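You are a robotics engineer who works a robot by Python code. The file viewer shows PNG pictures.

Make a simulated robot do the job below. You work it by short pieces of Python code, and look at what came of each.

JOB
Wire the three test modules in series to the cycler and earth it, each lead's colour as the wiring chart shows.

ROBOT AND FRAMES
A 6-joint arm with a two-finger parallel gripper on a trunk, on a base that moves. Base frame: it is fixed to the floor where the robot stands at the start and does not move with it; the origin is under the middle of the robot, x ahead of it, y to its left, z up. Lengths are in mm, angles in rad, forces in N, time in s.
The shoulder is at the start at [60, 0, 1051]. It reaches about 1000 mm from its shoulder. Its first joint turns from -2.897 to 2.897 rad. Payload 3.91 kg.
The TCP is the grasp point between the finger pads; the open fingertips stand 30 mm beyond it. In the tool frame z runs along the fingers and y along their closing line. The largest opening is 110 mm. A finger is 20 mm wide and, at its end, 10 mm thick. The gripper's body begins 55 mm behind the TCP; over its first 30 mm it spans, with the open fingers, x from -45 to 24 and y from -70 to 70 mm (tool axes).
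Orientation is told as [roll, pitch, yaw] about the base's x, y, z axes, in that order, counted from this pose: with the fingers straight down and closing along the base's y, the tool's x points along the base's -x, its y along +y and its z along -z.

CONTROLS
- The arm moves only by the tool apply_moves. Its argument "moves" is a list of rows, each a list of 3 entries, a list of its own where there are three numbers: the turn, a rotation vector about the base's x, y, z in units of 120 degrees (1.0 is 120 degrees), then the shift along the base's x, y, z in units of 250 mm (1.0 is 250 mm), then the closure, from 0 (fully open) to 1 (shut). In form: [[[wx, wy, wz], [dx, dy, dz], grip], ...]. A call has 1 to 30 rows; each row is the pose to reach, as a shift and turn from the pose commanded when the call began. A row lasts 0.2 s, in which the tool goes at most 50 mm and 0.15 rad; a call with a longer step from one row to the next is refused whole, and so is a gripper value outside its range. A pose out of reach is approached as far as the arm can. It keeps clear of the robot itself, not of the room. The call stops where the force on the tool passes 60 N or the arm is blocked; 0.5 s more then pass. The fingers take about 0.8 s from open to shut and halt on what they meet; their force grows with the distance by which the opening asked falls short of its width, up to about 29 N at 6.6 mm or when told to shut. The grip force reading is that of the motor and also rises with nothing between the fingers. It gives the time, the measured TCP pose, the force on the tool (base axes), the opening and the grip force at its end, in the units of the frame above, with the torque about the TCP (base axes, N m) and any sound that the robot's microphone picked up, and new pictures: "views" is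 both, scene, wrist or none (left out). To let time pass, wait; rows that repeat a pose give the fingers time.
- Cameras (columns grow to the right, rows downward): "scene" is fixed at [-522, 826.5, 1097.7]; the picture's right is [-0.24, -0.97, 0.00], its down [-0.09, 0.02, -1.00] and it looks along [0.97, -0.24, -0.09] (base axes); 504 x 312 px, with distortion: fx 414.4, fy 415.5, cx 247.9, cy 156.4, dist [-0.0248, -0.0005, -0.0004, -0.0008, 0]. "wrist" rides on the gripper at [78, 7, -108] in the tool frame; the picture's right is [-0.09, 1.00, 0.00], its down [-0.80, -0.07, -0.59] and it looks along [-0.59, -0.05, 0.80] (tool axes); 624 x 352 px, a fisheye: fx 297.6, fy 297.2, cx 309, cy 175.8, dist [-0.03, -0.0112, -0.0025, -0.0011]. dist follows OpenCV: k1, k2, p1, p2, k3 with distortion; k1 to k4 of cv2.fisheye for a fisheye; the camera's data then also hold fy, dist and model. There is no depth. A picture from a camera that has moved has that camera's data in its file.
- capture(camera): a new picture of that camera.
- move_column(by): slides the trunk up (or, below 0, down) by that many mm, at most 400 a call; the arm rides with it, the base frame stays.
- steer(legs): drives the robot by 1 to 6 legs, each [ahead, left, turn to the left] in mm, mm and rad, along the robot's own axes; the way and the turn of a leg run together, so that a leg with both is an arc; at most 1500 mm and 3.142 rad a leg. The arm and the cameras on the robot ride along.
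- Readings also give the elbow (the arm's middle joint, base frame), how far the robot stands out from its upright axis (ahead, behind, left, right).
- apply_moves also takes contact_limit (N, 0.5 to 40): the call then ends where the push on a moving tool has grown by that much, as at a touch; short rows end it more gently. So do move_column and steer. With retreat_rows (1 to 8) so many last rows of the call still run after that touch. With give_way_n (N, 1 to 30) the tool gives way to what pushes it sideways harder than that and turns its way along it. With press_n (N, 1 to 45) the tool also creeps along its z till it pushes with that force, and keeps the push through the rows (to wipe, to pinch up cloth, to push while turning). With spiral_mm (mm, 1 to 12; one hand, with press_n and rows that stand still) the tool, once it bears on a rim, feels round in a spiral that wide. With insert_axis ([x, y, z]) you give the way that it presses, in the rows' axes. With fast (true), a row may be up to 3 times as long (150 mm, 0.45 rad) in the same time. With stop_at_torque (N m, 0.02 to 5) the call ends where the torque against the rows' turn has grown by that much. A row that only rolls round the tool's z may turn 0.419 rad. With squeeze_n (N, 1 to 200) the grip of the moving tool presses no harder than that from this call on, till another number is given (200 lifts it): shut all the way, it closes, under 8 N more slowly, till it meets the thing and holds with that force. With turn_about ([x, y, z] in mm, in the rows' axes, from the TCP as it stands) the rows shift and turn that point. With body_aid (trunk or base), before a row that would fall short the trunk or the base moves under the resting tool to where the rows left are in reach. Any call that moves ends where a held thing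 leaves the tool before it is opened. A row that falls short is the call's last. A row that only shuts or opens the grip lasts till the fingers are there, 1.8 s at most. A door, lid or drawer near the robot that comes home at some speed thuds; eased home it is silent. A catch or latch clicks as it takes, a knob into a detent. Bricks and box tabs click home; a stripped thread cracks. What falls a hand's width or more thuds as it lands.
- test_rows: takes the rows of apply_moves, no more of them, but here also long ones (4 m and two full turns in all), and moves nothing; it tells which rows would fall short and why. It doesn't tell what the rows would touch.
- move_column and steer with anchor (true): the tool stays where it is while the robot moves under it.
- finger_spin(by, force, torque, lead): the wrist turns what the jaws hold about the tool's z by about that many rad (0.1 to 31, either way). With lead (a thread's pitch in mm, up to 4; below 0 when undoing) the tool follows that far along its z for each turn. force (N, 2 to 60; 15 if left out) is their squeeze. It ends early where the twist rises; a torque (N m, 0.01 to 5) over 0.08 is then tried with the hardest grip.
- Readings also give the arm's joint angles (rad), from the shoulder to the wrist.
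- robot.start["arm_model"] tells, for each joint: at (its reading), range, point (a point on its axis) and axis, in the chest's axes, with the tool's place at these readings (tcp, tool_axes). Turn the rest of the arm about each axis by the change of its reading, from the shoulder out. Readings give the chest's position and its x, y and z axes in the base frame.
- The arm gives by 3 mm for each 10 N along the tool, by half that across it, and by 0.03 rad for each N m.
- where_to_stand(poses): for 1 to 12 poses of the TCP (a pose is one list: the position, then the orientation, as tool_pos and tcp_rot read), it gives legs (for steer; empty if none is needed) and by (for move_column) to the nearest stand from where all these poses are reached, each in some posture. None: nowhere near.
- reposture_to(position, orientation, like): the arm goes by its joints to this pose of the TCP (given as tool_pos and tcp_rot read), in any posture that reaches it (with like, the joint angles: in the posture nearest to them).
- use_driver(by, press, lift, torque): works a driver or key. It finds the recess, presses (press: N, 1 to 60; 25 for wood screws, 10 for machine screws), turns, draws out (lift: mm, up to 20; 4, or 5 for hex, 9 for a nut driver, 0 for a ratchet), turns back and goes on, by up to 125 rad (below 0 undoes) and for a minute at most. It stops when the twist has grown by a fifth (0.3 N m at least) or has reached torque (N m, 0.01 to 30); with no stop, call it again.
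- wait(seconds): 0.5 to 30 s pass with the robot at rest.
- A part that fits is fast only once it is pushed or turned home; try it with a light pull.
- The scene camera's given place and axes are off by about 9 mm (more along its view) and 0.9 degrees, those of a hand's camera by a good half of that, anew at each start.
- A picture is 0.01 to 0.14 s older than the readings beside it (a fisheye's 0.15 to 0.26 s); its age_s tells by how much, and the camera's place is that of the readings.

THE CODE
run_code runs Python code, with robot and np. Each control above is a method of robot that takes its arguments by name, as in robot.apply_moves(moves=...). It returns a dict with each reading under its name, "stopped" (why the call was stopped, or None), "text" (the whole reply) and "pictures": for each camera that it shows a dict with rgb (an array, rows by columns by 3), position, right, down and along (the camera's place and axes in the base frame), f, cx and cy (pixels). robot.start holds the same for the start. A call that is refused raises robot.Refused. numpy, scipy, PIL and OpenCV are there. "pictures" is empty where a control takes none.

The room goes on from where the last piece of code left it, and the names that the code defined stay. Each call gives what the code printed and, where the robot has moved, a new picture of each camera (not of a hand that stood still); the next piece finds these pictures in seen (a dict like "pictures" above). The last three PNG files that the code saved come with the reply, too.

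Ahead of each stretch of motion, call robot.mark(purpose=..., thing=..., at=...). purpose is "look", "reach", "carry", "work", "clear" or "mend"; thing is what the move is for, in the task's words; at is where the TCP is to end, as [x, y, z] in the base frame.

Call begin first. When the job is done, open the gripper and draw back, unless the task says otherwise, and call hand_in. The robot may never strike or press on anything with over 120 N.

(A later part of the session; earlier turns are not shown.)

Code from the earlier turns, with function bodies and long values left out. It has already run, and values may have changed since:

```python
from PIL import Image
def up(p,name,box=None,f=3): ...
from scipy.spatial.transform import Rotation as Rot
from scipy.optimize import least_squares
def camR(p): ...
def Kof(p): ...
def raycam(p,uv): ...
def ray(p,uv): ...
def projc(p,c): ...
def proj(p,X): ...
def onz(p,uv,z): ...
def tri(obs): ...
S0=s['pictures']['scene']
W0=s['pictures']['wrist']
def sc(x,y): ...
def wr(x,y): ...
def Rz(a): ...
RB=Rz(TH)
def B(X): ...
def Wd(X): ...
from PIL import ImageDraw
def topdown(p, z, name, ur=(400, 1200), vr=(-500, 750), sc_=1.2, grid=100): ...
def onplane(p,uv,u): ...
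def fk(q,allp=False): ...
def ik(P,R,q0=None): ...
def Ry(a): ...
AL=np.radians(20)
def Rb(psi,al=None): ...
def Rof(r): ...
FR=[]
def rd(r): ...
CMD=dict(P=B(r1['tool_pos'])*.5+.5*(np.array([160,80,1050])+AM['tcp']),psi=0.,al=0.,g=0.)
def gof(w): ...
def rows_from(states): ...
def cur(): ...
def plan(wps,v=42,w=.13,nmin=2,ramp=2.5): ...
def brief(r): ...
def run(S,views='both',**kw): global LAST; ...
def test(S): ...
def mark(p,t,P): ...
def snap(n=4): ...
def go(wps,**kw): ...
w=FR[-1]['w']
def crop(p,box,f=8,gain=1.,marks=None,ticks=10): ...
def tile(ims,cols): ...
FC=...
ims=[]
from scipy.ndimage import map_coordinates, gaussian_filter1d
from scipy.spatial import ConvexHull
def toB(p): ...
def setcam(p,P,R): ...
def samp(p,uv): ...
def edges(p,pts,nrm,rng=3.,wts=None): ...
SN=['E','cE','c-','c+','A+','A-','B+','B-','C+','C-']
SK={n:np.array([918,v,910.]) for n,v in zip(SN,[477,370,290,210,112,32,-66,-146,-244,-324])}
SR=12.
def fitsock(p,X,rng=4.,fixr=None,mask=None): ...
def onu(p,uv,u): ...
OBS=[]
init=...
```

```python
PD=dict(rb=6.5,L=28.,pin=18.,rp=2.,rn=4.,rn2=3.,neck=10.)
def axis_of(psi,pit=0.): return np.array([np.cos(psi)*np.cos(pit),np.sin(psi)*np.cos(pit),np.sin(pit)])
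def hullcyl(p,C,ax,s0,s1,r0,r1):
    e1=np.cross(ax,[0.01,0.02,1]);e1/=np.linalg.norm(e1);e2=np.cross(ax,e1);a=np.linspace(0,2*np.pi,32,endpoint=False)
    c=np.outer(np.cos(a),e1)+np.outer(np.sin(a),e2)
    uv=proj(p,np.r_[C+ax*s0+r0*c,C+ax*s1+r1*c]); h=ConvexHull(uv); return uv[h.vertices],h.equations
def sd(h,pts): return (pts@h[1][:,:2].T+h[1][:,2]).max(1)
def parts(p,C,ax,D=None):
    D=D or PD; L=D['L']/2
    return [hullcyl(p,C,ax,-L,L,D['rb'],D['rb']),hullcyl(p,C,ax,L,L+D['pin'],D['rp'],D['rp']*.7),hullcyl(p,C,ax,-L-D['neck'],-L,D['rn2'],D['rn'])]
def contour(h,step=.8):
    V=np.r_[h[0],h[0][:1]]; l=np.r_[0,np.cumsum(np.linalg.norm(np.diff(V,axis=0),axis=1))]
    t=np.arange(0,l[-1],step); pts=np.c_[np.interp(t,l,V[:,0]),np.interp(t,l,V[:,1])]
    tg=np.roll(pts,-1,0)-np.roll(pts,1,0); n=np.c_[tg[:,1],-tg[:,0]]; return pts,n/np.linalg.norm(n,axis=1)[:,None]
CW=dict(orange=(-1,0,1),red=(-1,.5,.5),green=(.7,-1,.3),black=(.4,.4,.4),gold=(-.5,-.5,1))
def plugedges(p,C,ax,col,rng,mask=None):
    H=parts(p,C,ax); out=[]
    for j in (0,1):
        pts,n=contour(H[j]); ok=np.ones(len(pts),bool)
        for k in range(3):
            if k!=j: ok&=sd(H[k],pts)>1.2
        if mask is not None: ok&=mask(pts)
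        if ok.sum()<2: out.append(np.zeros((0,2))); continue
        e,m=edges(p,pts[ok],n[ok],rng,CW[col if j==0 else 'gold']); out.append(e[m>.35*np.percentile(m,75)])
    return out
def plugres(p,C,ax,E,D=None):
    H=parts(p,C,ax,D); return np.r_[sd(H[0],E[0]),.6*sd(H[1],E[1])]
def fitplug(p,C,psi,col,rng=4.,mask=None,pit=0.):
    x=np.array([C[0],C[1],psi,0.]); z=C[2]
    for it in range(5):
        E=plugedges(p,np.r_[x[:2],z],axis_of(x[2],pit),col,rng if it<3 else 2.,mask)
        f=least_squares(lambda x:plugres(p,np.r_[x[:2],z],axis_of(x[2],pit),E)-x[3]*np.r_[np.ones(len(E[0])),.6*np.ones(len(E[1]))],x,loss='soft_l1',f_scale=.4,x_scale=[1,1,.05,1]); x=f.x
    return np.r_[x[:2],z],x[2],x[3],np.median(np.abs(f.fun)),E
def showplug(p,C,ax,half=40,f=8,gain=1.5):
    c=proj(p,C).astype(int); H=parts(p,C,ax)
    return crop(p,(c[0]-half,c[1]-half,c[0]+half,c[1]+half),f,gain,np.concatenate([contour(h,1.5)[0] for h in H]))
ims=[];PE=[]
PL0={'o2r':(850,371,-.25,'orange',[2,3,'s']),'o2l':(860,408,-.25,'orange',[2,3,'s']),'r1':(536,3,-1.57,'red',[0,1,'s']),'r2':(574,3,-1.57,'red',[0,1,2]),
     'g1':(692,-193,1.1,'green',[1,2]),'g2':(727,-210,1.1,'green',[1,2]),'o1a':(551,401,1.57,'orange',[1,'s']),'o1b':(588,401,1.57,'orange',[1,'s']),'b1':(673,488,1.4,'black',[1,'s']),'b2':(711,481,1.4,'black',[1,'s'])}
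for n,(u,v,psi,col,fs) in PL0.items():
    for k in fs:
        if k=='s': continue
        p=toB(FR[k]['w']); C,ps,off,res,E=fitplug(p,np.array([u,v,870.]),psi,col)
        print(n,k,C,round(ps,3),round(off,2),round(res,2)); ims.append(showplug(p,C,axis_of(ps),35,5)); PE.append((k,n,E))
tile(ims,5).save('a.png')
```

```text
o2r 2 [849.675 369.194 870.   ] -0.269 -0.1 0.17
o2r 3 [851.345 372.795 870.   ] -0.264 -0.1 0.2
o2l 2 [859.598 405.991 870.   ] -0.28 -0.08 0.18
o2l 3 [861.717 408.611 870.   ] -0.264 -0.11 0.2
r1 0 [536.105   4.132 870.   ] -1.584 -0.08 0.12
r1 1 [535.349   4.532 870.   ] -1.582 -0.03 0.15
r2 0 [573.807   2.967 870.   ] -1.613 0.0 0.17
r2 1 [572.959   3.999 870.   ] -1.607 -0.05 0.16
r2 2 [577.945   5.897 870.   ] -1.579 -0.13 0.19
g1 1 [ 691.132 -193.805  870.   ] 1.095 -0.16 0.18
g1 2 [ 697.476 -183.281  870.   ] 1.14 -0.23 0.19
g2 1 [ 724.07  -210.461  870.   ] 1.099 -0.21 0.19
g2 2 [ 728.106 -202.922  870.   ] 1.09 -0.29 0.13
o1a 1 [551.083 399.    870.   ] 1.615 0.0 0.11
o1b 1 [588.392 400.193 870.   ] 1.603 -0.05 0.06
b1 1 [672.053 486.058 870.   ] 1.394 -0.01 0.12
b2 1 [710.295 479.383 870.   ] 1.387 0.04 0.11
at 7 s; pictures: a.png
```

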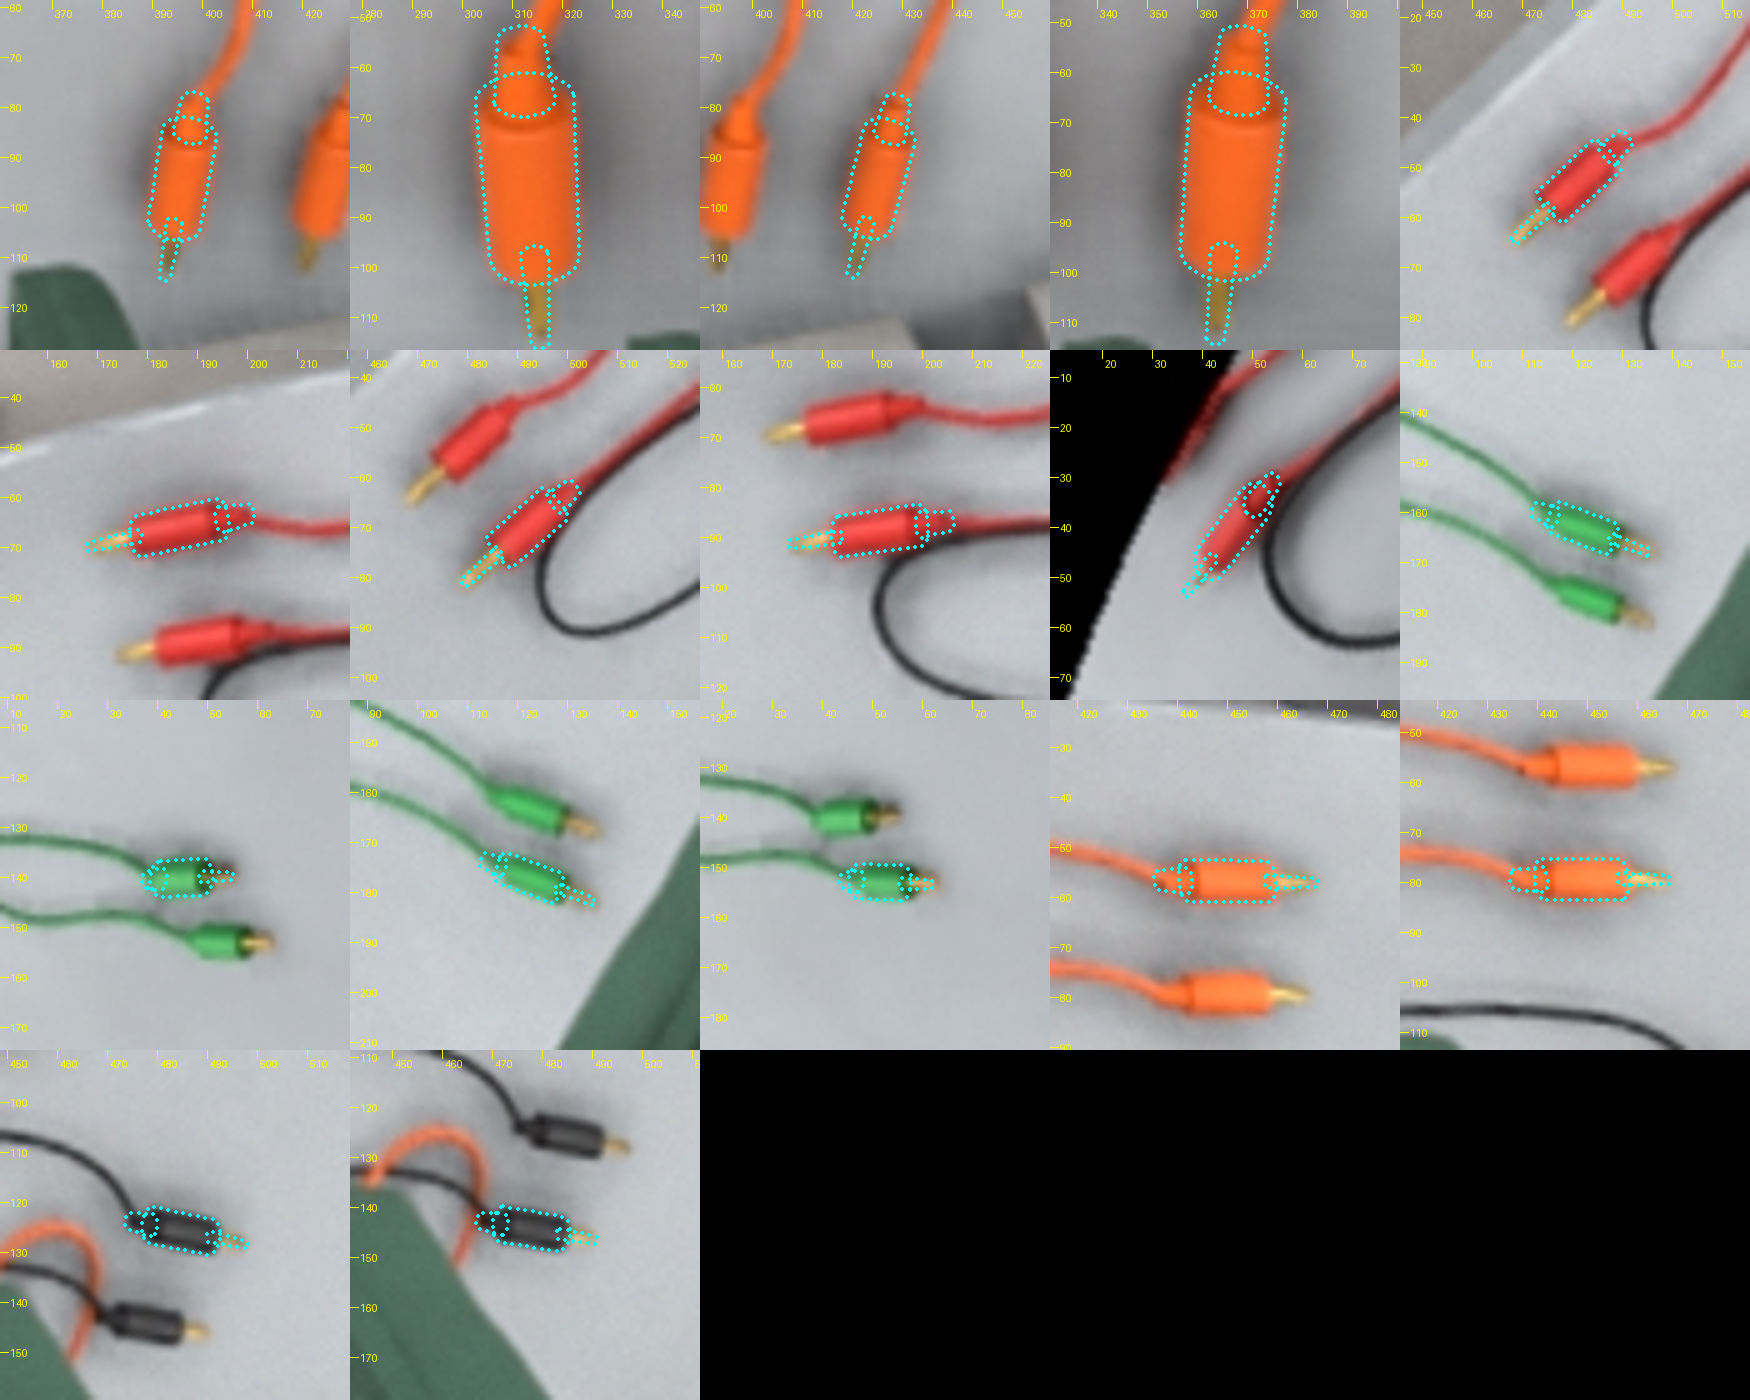

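```python
PD.update(L=27.,pin=17.5)
PLP={}
for n,(u,v,psi,col,fs) in PL0.items():
    for k in fs:
        if k=='s': continue
        p=toB(FR[k]['w']); C,ps,off,res,E=fitplug(p,np.array([u,v,870.]),psi,col); OBS.append((k,n,proj(p,C),.35)); PLP[n]=C
p=toB(FR[2]['s']); ims=[]
for n,uv in dict(o2r=(381,681),o2l=(328,691),r1=(1004,641),o1a=(718,777),o1b=(661,766),b1=(437,783),b2=(396,766)).items():
    C,ps,off,res,E=fitplug(p,onz(p,sc(*uv),878),PL0[n][2],PL0[n][3],2.); OBS.append(('s',n,proj(p,C),.35)); print(n,C,ps,res)
# nominal hand-eye (as the pictures report it)
def toolread(f): return B(f['r']['tool_pos']),RB.T@Rof(f['r'])
def nominal():
    ts=[];Rs=[]
    for f in FR:
        P,R=toolread(f);p=toB(f['w']); ts.append(R.T@(p['position']-P));Rs.append(R.T@camR(p))
    return np.mean(ts,0),Rot.from_matrix(Rs).mean().as_matrix(),np.std(ts,0)
def toolpose(f):
    P,R=toolread(f);p=toB(f['w']); R2=camR(p)@NOM[1].T; P2=p['position']-R2@NOM[0]
    return (P+P2)/2,Rot.from_matrix([R,R2]).mean().as_matrix()
def rv(x): return Rot.from_rotvec(x).as_matrix()
FCS=[(110,(1,-1),(203.5,126.8),.4),(110,(-1,-1),(211.6,155.5),.5),(110,(1,1),(407.0,111.1),.4),(110,(-1,1),(404.3,141.2),.5),(60,(1,-1),(245.7,121.6),.4),(60,(-1,-1),(252.3,151.8),.7),(60,(1,1),(361.8,112.6),.4),(27.6,(1,-1),(273.9,119.0),.4),(27.6,(1,1),(332.8,114.3),.4)]
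def BA(verbose=True):
    global NOM,HE,SCAM,ZP,POSE
    NOM=nominal()
    fs=sorted({o[0] for o in OBS if o[0]!='s'}); TP={k:toolpose(FR[k]) for k in fs}; pn=list(PLP); sb=toB(S0); Rs=camR(sb)
    x0=np.r_[np.zeros(12),918,0,909,870,10,30,[SK[n][1] for n in SN],np.ravel([PLP[n][:2] for n in pn]),np.zeros(6*len(fs))]
    def un(x):
        he=(NOM[0]+x[:3],rv(x[3:6]/100)@NOM[1]); scm=setcam(sb,sb['position']+x[6:9],rv(x[9:12]/100)@Rs)
        pts={n:np.array([x[12]+x[13]*(x[18+i]-80)/400,x[18+i],x[14]]) for i,n in enumerate(SN)}
        pts.update({n:np.r_[x[28+2*i:30+2*i],x[15]] for i,n in enumerate(pn)})
        d=x[28+2*len(pn):].reshape(-1,6); po={k:(TP[k][0]+d[i,:3],rv(d[i,3:]/100)@TP[k][1]) for i,k in enumerate(fs)}
        return he,scm,pts,po,d
    def f(x,v=False):
        he,scm,pts,po,d=un(x); r=[]
        for k,n,uv,sg in OBS:
            if k=='s': e=proj(scm,pts[n])-uv
            else: P,R=po[k]; e=projc(W0,he[1].T@(R.T@(pts[n]-P)-he[0]))[0]-uv
            r.append(e/sg)
            if v and np.abs(e).max()>.45: print(k,n,e.round(2))
        for w_,(a,b),uv,sg in FCS:
            e=projc(W0,he[1].T@(np.array([a*x[16],b*w_/2,x[17]])-he[0]))[0]-uv; r.append(e/sg)
            if v and np.abs(e).max()>.45: print('finger',w_,a,b,e.round(2))
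        return np.r_[np.ravel(r),x[:3]/3,x[3:6]/.55,x[6:9]/7,x[9:12]/1.,(x[16]-10)/.5,(x[17]-30)/.6,(d/[.5,.5,.5,.12,.12,.12]).ravel()]
    o=least_squares(f,x0,loss='soft_l1',f_scale=1.5); x=o.x; sg=np.sqrt(np.diag(np.linalg.inv(o.jac.T@o.jac)))
    if verbose: f(x,True)
    HE,SCAM,pts,POSE,d=un(x); ZP=x[15]
    for n in SN: SK[n]=pts[n]
    for n in pn: PLP[n]=pts[n]
    print('cost',o.cost,len(o.fun)); print('he',x[:6],sg[:6]);print('scene',x[6:12]);print('u,slope,zs,zp,hw,zt',x[12:18],sg[12:18]);print('v',x[18:28],np.diff(x[18:28])); print(d[-4:])
BA(); print(NOM,PLP)
```

```text
o2r [846.939 380.619 878.   ] -0.2778373535646337 0.135350300000605
o2l [858.405 416.46  878.   ] -0.3021038904287182 0.11755420193672744
r1 [531.366  43.    878.   ] -1.5885031486480723 0.05383431529621077
o1a [550.14  420.934 878.   ] 1.6548271651574415 0.10490766497227952
o1b [586.889 421.856 878.   ] 1.6265910424913708 0.10291277964301315
b1 [671.402 503.117 878.   ] 1.399519678333381 0.1317464175541329
b2 [709.602 496.181 878.   ] 1.3887162951400824 0.11362390758317945
2 g1 [-0.52 -0.12]
2 g2 [ 0.5  -0.18]
finger 110 1 -1 [-0.46  0.1 ]
finger 60 1 -1 [0.6  0.14]
finger 60 -1 -1 [ 0.46 -0.06]
finger 60 1 1 [-0.66  0.02]
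finger 27.6 1 -1 [ 2.58 -0.29]
finger 27.6 1 1 [-2.93  0.16]
cost 34.853394593818834 158
he [-3.66   0.936  0.092  0.082 -0.837 -0.184] [0.368 0.246 0.703 0.104 0.214 0.134]
scene [-5.849  4.746 -2.497 -0.441  0.932  0.518]
u,slope,zs,zp,hw,zt [929.132  -2.562 907.805 864.907   9.44   29.871] [0.988 0.825 0.939 0.976 0.117 0.589]
v [ 480.607  370.3    289.606  209.37   109.368   28.968  -71.041 -151.316 -251.2   -330.849] [-110.307  -80.694  -80.236 -100.002  -80.4   -100.008  -80.276  -99.883  -79.649]
[[-0.198 -0.152 -0.066 -0.005  0.021 -0.053]
 [ 0.474  0.073  0.254 -0.032 -0.105  0.074]
 [ 0.245  0.447 -0.632  0.093  0.048  0.053]
 [-0.499 -0.367  0.354 -0.01  -0.004 -0.077]]
(array([  78.753,    7.753, -108.704]), array([[-0.087, -0.801, -0.593],
       [ 0.996, -0.07 , -0.052],
       [-0.   , -0.595,  0.804]]), array([0.667, 0.457, 0.582])) {'o2r': array([861.547, 370.361, 864.907]), 'o2l': array([871.808, 407.982, 864.907]), 'r1': array([545.287,   1.702, 864.907]), 'r2': array([583.486,   0.739, 864.907]), 'g1': array([ 705.734, -199.61 ,  864.907]), 'g2': array([ 738.578, -217.415,  864.907]), 'o1a': array([560.241, 403.16 , 864.907]), 'o1b': array([598.273, 404.579, 864.907]), 'b1': array([683.452, 492.421, 864.907]), 'b2': array([722.55 , 485.922, 864.907])}
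at 7 s; pictures: none, as the robot has not moved
```

```python
FCS=[(110.3,(1,-1),(203.5,126.8),.5),(110.3,(-1,-1),(211.6,155.5),.6),(110.3,(1,1),(407.0,111.1),.5),(110.3,(-1,1),(404.3,141.2),.6),(60.7,(1,-1),(245.7,121.6),.5),(60.7,(-1,-1),(252.3,151.8),.7),(60.7,(1,1),(361.8,112.6),.5),(30.5,(1,-1),(273.9,119.0),.4),(30.5,(1,1),(332.8,114.3),.4)]
BA()
def pose(k):
    k=k%len(FR); return POSE[k] if k in POSE else toolpose(FR[k])
def cam(k=-1):
    P,R=pose(k); return setcam(FR[k]['w'],P+R@HE[0],R@HE[1])
def scam(k=-1): 
    q=dict(SCAM); q['rgb']=FR[k]['s']['rgb']; return q
p=cam(3)
C,ps,off,res,E=fitplug(p,PLP['o2r'],-.26,'orange'); print(C,ps,off,res)
# plug dimensions from several views
EE=[]
for k,n,psi,col in [(3,'o2r',-.26,'orange'),(3,'o2l',-.26,'orange'),(0,'r1',-1.58,'red'),(1,'r1',-1.58,'red'),(1,'o1a',1.6,'orange'),(1,'o1b',1.6,'orange')]:
    o=fitplug(cam(k),PLP[n],psi,col); EE.append((cam(k),o))
def f(x):
    D=dict(PD,rb=x[0],L=x[1],pin=x[2],rp=x[3]); y=x[4:].reshape(-1,3)
    return np.concatenate([plugres(p_,np.r_[y[i,:2],ZP],axis_of(y[i,2]),o[4],D) for i,(p_,o) in enumerate(EE)])
o=least_squares(f,np.r_[6.5,28,18,2,np.ravel([np.r_[o[0][:2],o[1]] for p_,o in EE])],loss='soft_l1',f_scale=.3); print(o.x[:4])
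for uv in [wr(1064,288),wr(1207,263),wr(961,313),wr(410,452)]: print('face foot',onu(p,uv,927))
print('E top',onu(p,wr(1300,478),926.5))
print(pose(3)[0],CMD)
```

```text
2 g1 [-0.53 -0.12]
2 g2 [ 0.49 -0.18]
cost 14.958291854214648 158
he [-3.329  0.933 -0.527  0.085 -0.821 -0.194] [0.376 0.226 0.699 0.105 0.214 0.14 ]
scene [-6.131  4.576 -1.934 -0.443  0.946  0.522]
u,slope,zs,zp,hw,zt [928.574  -2.63  908.362 865.523   9.48   29.919] [0.987 0.843 0.948 0.981 0.132 0.584]
v [ 480.682  370.415  289.756  209.548  109.557   29.188  -70.798 -151.073 -250.944 -330.589] [-110.268  -80.659  -80.208  -99.991  -80.369  -99.986  -80.275  -99.871  -79.645]
[[-0.218 -0.187 -0.094 -0.015  0.03  -0.052]
 [ 0.462  0.126  0.214 -0.02  -0.1    0.075]
 [ 0.273  0.444 -0.592  0.09   0.046  0.055]
 [-0.495 -0.391  0.413 -0.013 -0.007 -0.076]]
[861.034 370.524 865.523] -0.26536165814332746 0.38605537814483903 0.11556430290986675
[ 6.766 27.086 16.368  2.358]
face foot [927.    452.528 860.657]
face foot [927.    509.614 861.686]
face foot [927.    414.068 862.314]
face foot [927.    169.029 863.94 ]
E top [926.5   507.768 951.292]
[831.798 371.671 957.47 ] {'P': array([832., 373., 957.]), 'psi': np.float64(-0.24), 'al': np.float64(0.3490658503988659), 'g': np.float64(0.7363636363636363)}
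at 7 s; pictures: none, as the robot has not moved
```

```python
FWD=11.
G=C-FWD*axis_of(ps); G[1]+=.5
mark('reach','orange lead, first plug',[G[0],G[1],892])
r=go([[G[0]-2,G[1],920,ps,AL,CMD['g']],[G[0],G[1],896,ps,AL,CMD['g']]],v=30)
p=cam(); crop(p,(250,90,370,220),8,1.5,np.concatenate([contour(h,1.5)[0] for h in parts(p,C,axis_of(ps))])).save('a.png')
```

```text
t 8.9 pos [849.3 372.9 895.9] cmd [850.4 373.9 896. ] psi,al,roll [-0.267  0.349  0.002] F [0.8 0.5 0. ] M [0.03 0.01 0.  ] w 27.6 gf 0.0 q [-0.602, 1.054, 0.0, 1.084, -0.37, 0.803, 1.101] stop None
    {"joints allow a turn about the tool's z of": [1.92, -4.014]}
frame 4
at 9 s; pictures: scene, wrist, a.png
```

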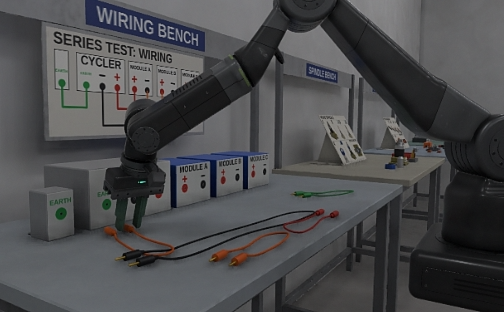

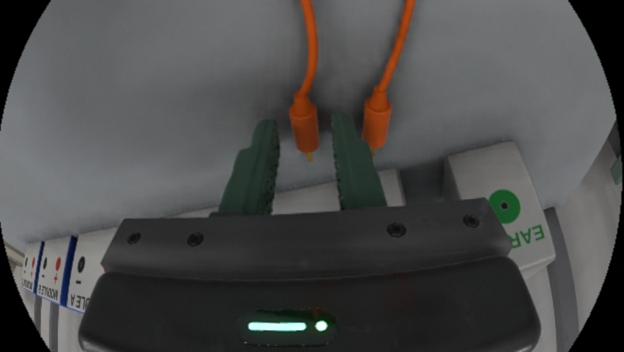

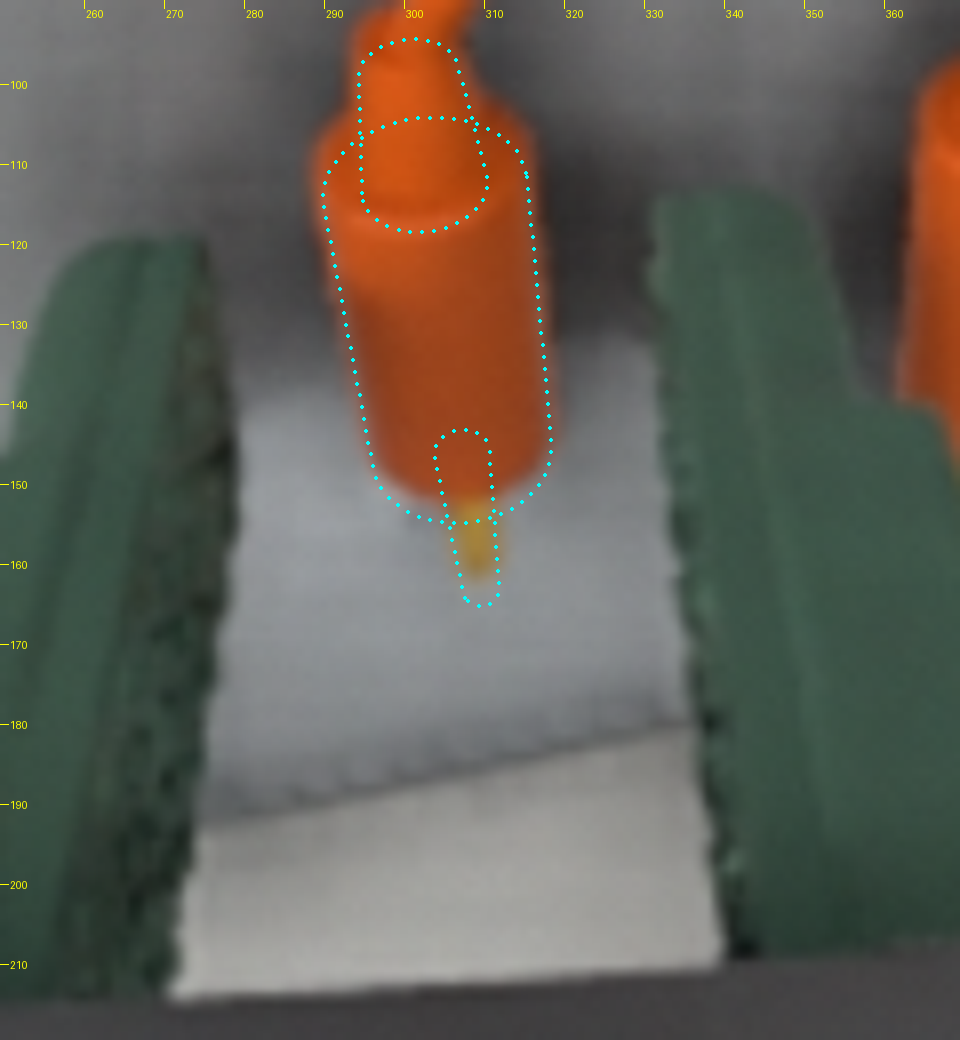

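```python
PD.update(rb=6.6,L=27.,pin=16.5,rp=2.2,rn=4.6,rn2=3.3)
k=4;p=cam(k)
o=fitplug(p,C,ps,'orange'); print(o[:4]); OBS.append((k,'o2r',proj(p,o[0]),.3))
def bodymask(pts): return pts[:,1]<np.interp(pts[:,0],[0,95,120,300,485,500,624],[300,280,215,209,194,235,300])
def fingmask(pts):
    return bodymask(pts)&~((pts[:,1]>110)&(pts[:,0]>205)&(pts[:,0]<400))
def addsocks(k,names=None,mask=fingmask,minr=3.5,v=True):
    k=k%len(FR); p=cam(k)
    for n in names or SN:
        if any(o[0]==k and o[1]==n for o in OBS): continue
        a=np.linspace(0,6.28,24); uv=proj(p,SK[n]+SR*np.c_[0*a,np.cos(a),np.sin(a)]); c=uv.mean(0)
        if mask(uv).mean()<.6 or np.hypot(c[0]-309,c[1]-176)>285 or not 10<c[1]<340 or np.linalg.norm(uv-c,axis=1).min()<minr: continue
        o=fitsock(p,SK[n],3.,mask=mask)
        if o is None: continue
        good=o[2]<.25 and abs(o[1]-SR)<.6 and np.linalg.norm(o[0]-SK[n])<5
        if v: print(k,n,(o[0]-SK[n]).round(2),round(o[1],2),round(o[2],2),o[3],good)
        if good: OBS.append((k,n,o[4],.25))
addsocks(4); BA()
p=cam(4); o=fitplug(p,PLP['o2r'],ps,'orange'); print(o[:4],pose(4)[0],CMD['P'])
for uv in [(275,193),(335,179.5),(444,156),(515,141)]: print('face foot',onu(p,uv,SK['cE'][0]))
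```

```text
(array([858.424, 371.316, 865.523]), np.float64(-0.2615231906822904), np.float64(0.1714808836176619), np.float64(0.174083199490909))
4 E [ 0.    0.33 -1.82] 12.06 0.0 35 True
2 g1 [-0.51 -0.11]
2 g2 [ 0.5  -0.17]
cost 17.86802588438166 168
he [-3.386  0.705 -0.471  0.111 -0.682 -0.202] [0.36  0.218 0.697 0.1   0.201 0.135]
scene [-6.265  4.678 -2.416 -0.438  0.979  0.496]
u,slope,zs,zp,hw,zt [928.132  -2.451 907.585 864.887   9.465  29.951] [0.875 0.831 0.874 0.938 0.131 0.582]
v [ 480.616  370.309  289.687  209.454  109.469   29.093  -70.841 -151.057 -250.822 -330.407] [-110.308  -80.622  -80.232  -99.986  -80.376  -99.934  -80.216  -99.765  -79.585]
[[ 0.436  0.212  0.14   0.001 -0.093  0.074]
 [ 0.15   0.524 -0.916  0.094  0.051  0.046]
 [-0.829 -0.315 -0.01  -0.009  0.014 -0.083]
 [ 0.324 -0.068  1.01  -0.003 -0.015  0.015]]
(array([860.286, 370.576, 864.887]), np.float64(-0.2616341540733868), np.float64(0.38047425592378564), np.float64(0.17920683027290257)) [850.073 373.292 897.174] [850.419 373.909 896.   ]
face foot [926.353 321.404 859.915]
face foot [926.353 369.31  859.368]
face foot [926.353 450.301 859.921]
face foot [926.353 509.882 861.093]
at 9 s; pictures: none, as the robot has not moved
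```

```python
a=cur(); a[2]=891.8; a[0]-=.4; a[3]=-.2625
r=run(plan([a]),views=None,contact_limit=3)
if not r['stopped']:
    a=cur(); a[5]=1.
    r=run([a]); FR[-1]['w'],FR[-1]['s'],_=snap(3)
    p=cam(); crop(p,(250,90,370,220),8,1.5,np.concatenate([contour(h,1.5)[0] for h in parts(p,PLP['o2r'],axis_of(ps))])).save('a.png')
    print(r['text'])
```

```text
t 9.6 pos [849.3 374.9 893.5] cmd [850.  373.9 891.8] psi,al,roll [-0.266  0.349  0.002] F [ 0.1  0.8 -0.5] M [-0.01  0.01 -0.01] w 27.6 gf 0.0 q [-0.602, 1.059, 0.0, 1.089, -0.374, 0.794, 1.107] stop None
    {"joints allow a turn about the tool's z of": [1.92, -4.014]}
t 10.4 pos [849.4 375.4 893.3] cmd [850.  373.9 891.8] psi,al,roll [-0.266  0.349 -0.   ] F [-0.4  0.2 -0.4] M [0.01 0.02 0.03] w 12.5 gf 28.5 q [-0.604, 1.061, 0.0, 1.086, -0.374, 0.798, 1.107] stop None
    {'mean force': [-0.18, 0.31, -0.23], "joints allow a turn about the tool's z of": [1.92, -4.014]}
frame 5
time: 10.4
tool_pos: [347.2, 861.3, 893.3]
tcp_rot: [0.0, -0.349, 0.505]
ft_force: [-0.4, -0.1, -0.4]
mean force: [-0.18, 0.31, -0.23]
moment: [-0.01, 0.02, 0.03]
width: 12.5
gripper_force: 28.5
joint angles: [-0.604, 1.061, 0.0, 1.086, -0.374, 0.798, 1.107]
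elbow: [170.0, 553.3, 1305.9]
joints allow a turn about the tool's z of: [1.92, -4.014]
trunk travel left (down, up): [-466.0, 74.0]
robot x, y, heading: [58.7, 168.9, 0.771]
stands out: [715.0, 280.0, 417.0, 280.0]
chest position: [59.3, 169.9, 1051.6]
chest axes: [[0.7174, 0.6966, -0.0016], [-0.6966, 0.7174, -0.0013], [0.0002, 0.002, 1.0]]
at 10 s; pictures: scene, wrist, a.png
```

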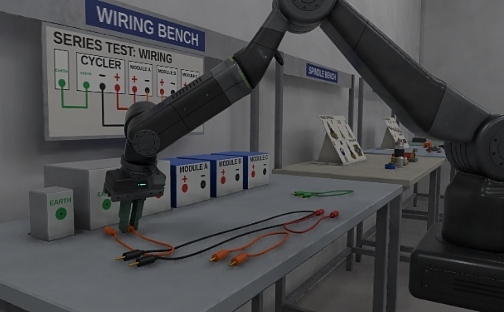

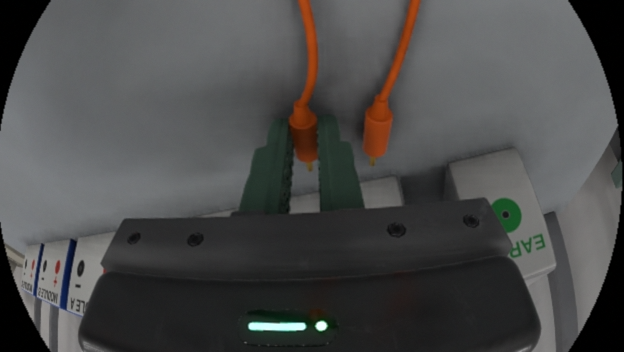

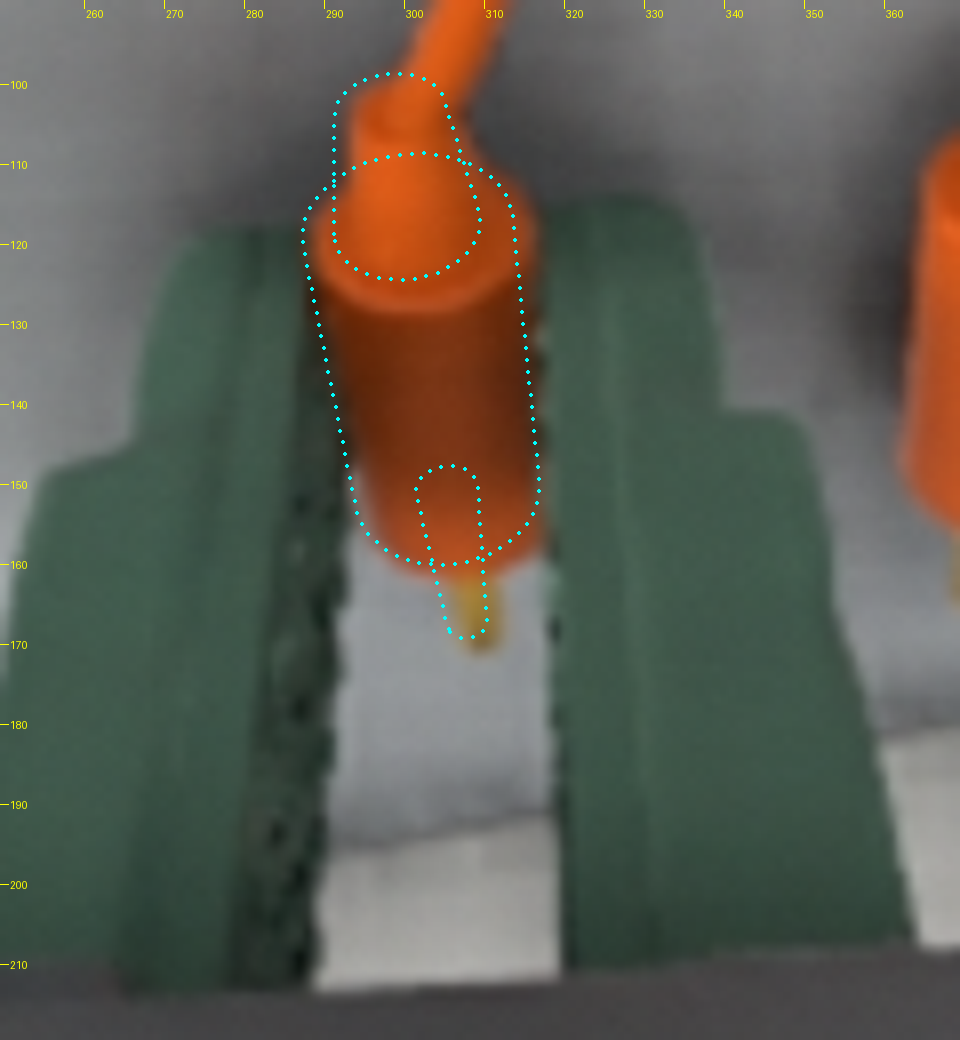

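```python
def levelcam(k=-1):
    # camera in a frame on the TCP: x along the held plug, y left, z up
    R=Rb(0); return setcam(FR[k]['w'],R@HE[0],R@HE[1])
def inhand(k,col,zl,x0=11.,pit=0.):
    p=levelcam(k); o=fitplug(p,np.array([x0,0,zl]),0.,col,3.,pit=pit); print('in hand',o[0],np.round(o[1:4],3)); return o
o=fitplug(cam(5),PLP['o2l'],-.26,'orange',mask=lambda q:(q[:,0]>372)|(q[:,1]<145)); print(o[:4],PLP['o2l'])
addsocks(5)
ZL=ZP-892.9
H=inhand(5,'orange',ZL)
mark('carry','orange lead, first plug to module B +',[SK['B+'][0]-25,SK['B+'][1],935])
r=go([[838,376,950,-.26,AL,1],[775,385,1130,-.26,AL,1]],v=36)
crop(FR[-1]['s'],(60,110,280,290),6,1.7,ticks=0).save('a.png')
```

```text
(array([871.538, 408.523, 864.887]), np.float64(-0.267828552143486), np.float64(0.5462162960094861), np.float64(0.14662833745397164)) [870.742 408.044 864.887]
5 E [0.   0.32 0.79] 12.01 0.0 31 True
in hand [ 13.453  -0.495 -28.013] [0.003 0.192 0.361]
t 12.7 pos [ 774.2  384.6 1131.4] cmd [ 775.  385. 1130.] psi,al,roll [-0.258  0.349 -0.001] F [-0.3 -0.7  0.2] M [ 0.03 -0.01  0.02] w 12.5 gf 28.7 q [-0.695, 0.677, 0.0, 1.07, -0.304, 1.203, 1.033] stop None
    {"joints allow a turn about the tool's z of": [1.92, -4.014]}
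frame 6
at 13 s; pictures: scene, wrist, a.png
```

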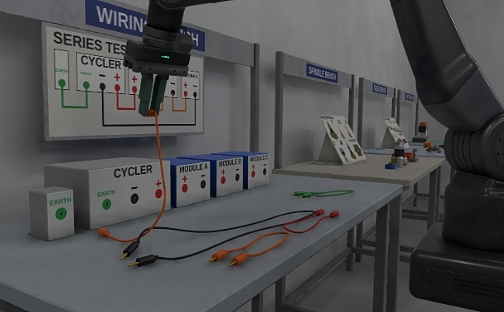

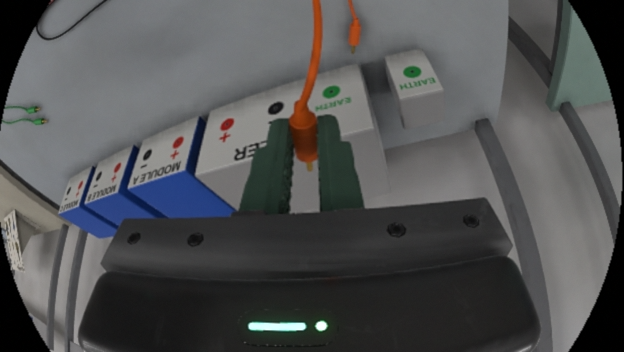

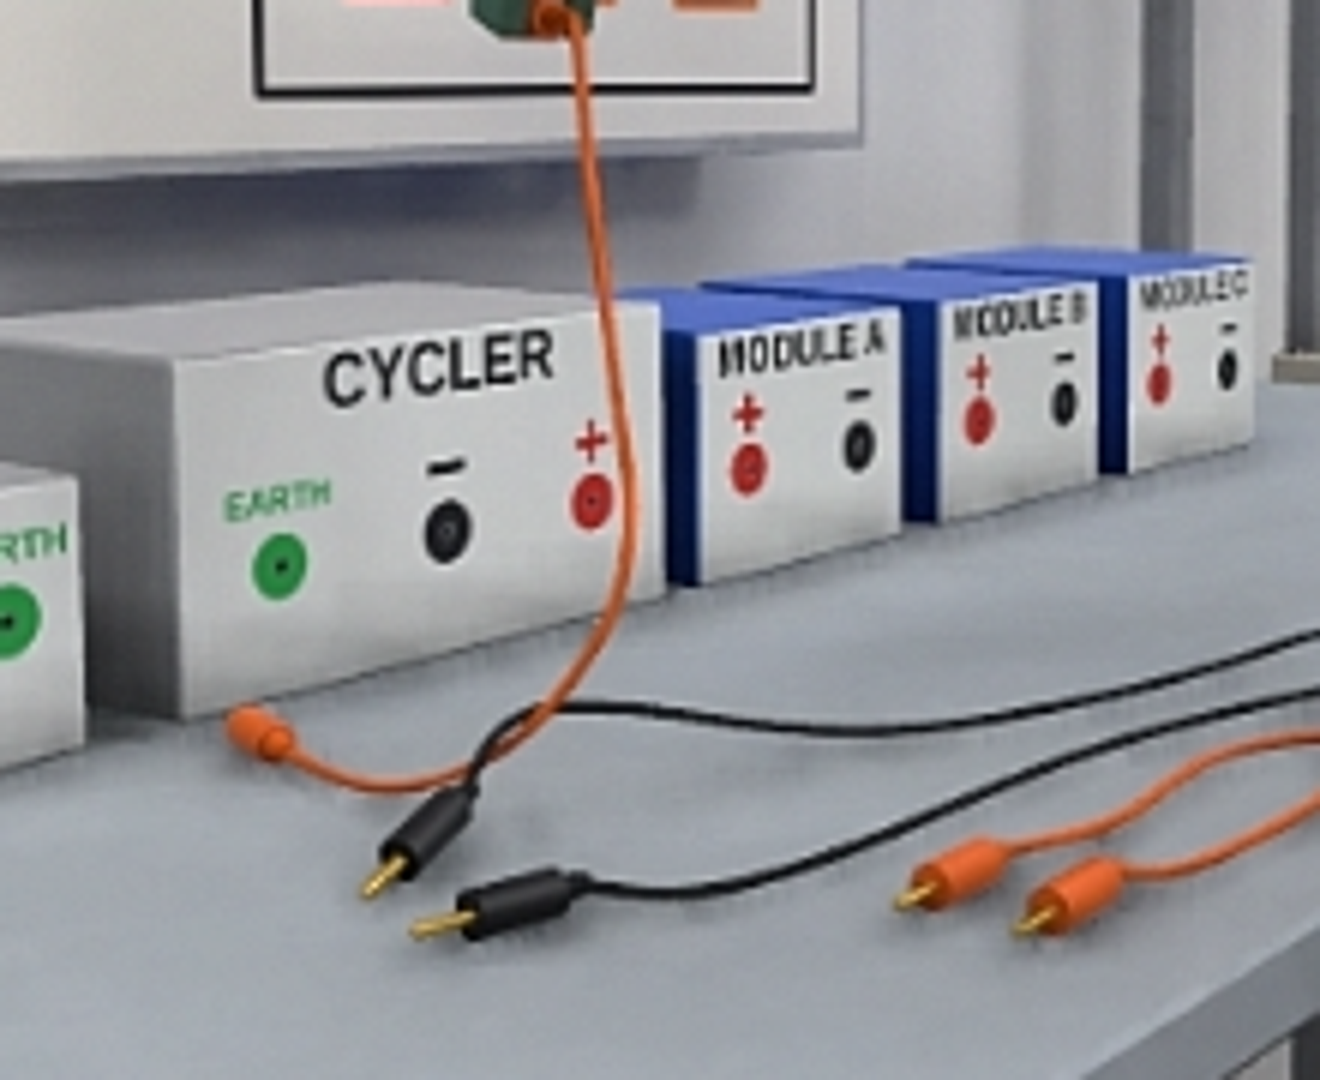

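```python
addsocks(6)
S=plan([[745,380,1335,-.2,AL,1]],v=20); test(S)
r=go([[745,380,1335,-.2,AL,1]],v=20)
crop(FR[-1]['s'],(60,110,280,290),6,1.7,ticks=0).save('a.png')
```

```text
6 E [ 0.    0.39 -0.59] 11.95 0.15 48 True
6 cE [ 0.   -0.15  0.61] 11.78 0.14 48 True
6 c- [0.   0.38 1.49] 11.51 0.18 30 True
6 A+ [0.   2.65 3.8 ] 11.23 0.19 48 False
every row is in reach
t 16.5 pos [ 745.7  381.4 1336. ] cmd [ 745.  380. 1335.] psi,al,roll [-0.204  0.348 -0.004] F [-0.8 -0.4 -0.7] M [ 0.   -0.07  0.  ] w 12.5 gf 28.9 q [-0.717, 0.602, 0.0, 0.613, -0.281, 1.71, 0.853] stop None
    {"joints allow a turn about the tool's z of": [2.094, -3.84]}
frame 7
at 17 s; pictures: scene, wrist, a.png
```

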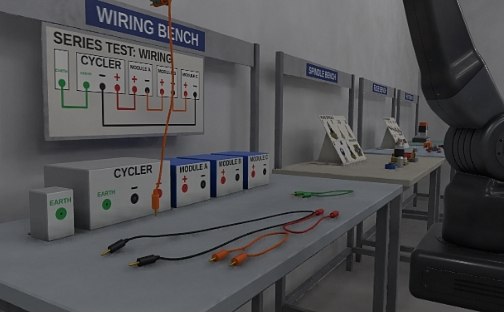

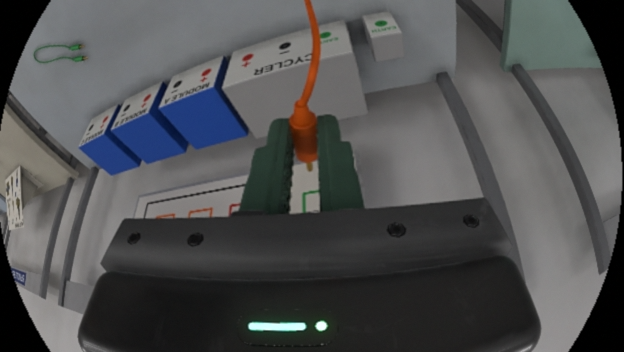

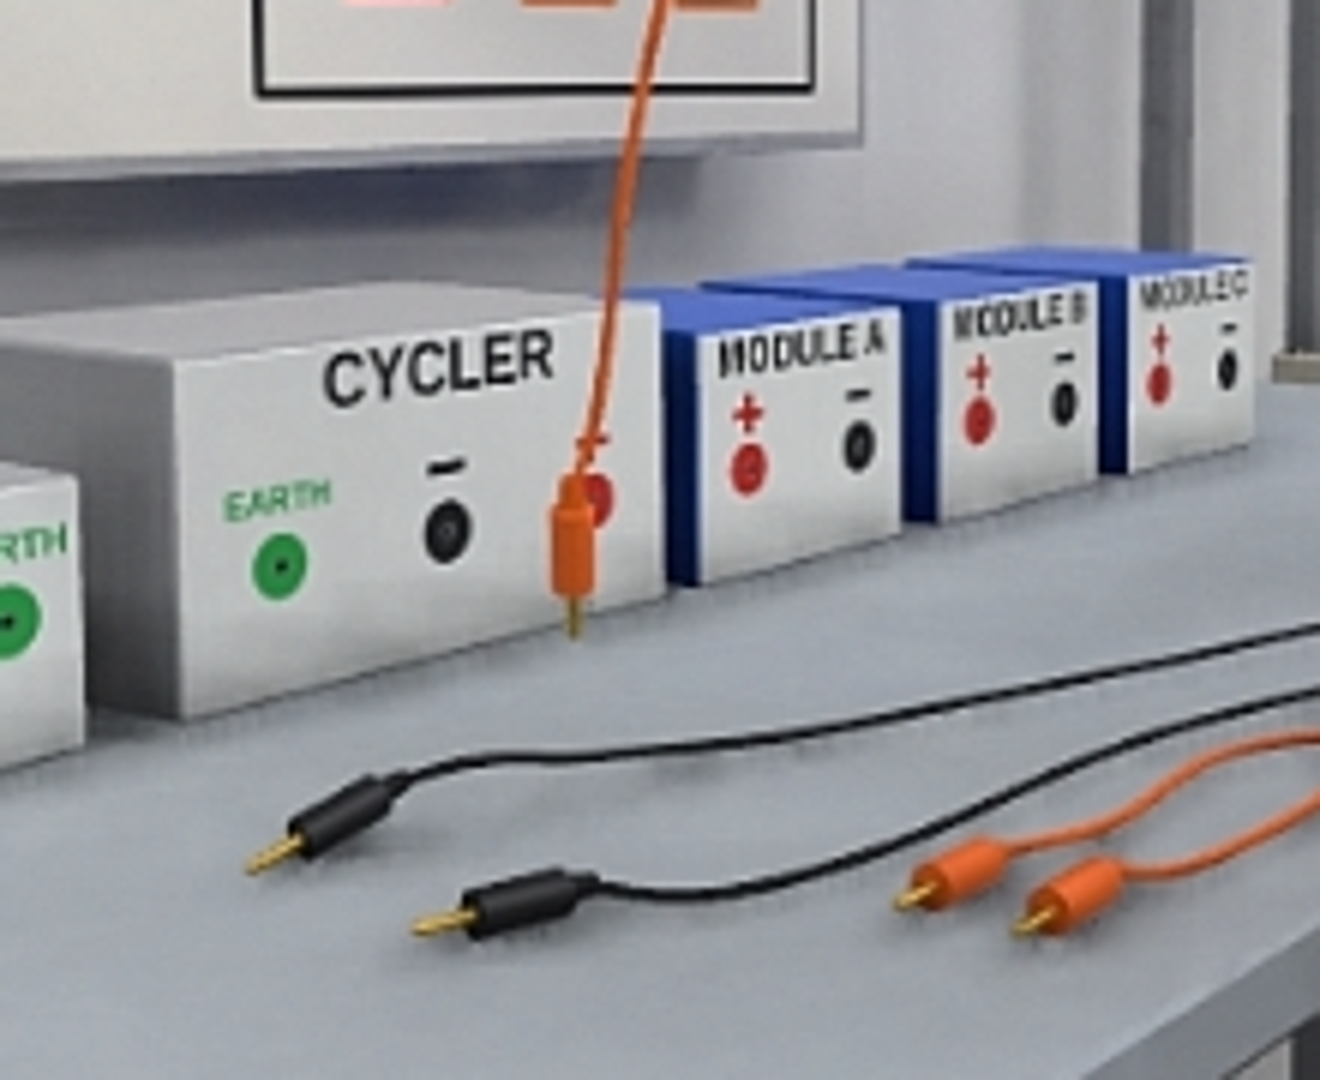

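```python
H=inhand(7,'orange',ZL)
PSI0=0.006
def tipoff(H): return np.array([H[0][0]+PD['L']/2+PD['pin']+.5,0,H[0][2]])
def pre(n,H,gap=14): return SK[n]-Rz(PSI0)@(tipoff(H)+[gap,0,0])
T=pre('B+',H); print(T)
wps=[[815,255,1303,-.15,AL,1],[805,140,1205,-.1,AL,1],[810,5,1050,-.03,AL,1],[845,T[1]+6,950,PSI0,AL,1],[*T,PSI0,AL,1]]
S=plan(wps,v=30);print(len(S));test(S)
r=go(wps,v=30)
crop(FR[-1]['s'],(80,130,300,290),6,1.7,ticks=0).save('a.png')
p=cam(); crop(p,(260,110,360,220),10,1.5,[proj(p,SK['B+'])]).save('b.png')
```

```text
in hand [ 13.652  -0.529 -28.013] [-0.     0.064  0.31 ]
[870.905 -71.19  935.597]
25
every row is in reach
t 26.2 pos [871.3 -69.4 935.8] cmd [870.9 -71.2 935.6] psi,al,roll [0.004 0.347 0.001] F [-0.7  0.1 -0.5] M [ 0.02 -0.01 -0.02] w 12.5 gf 29.5 q [0.143, 0.909, 0.0, 1.175, 0.077, 0.714, -0.197] stop None
    {"joints allow a turn about the tool's z of": [3.142, -2.793]}
frame 8
at 26 s; pictures: scene, wrist, a.png, b.png
```

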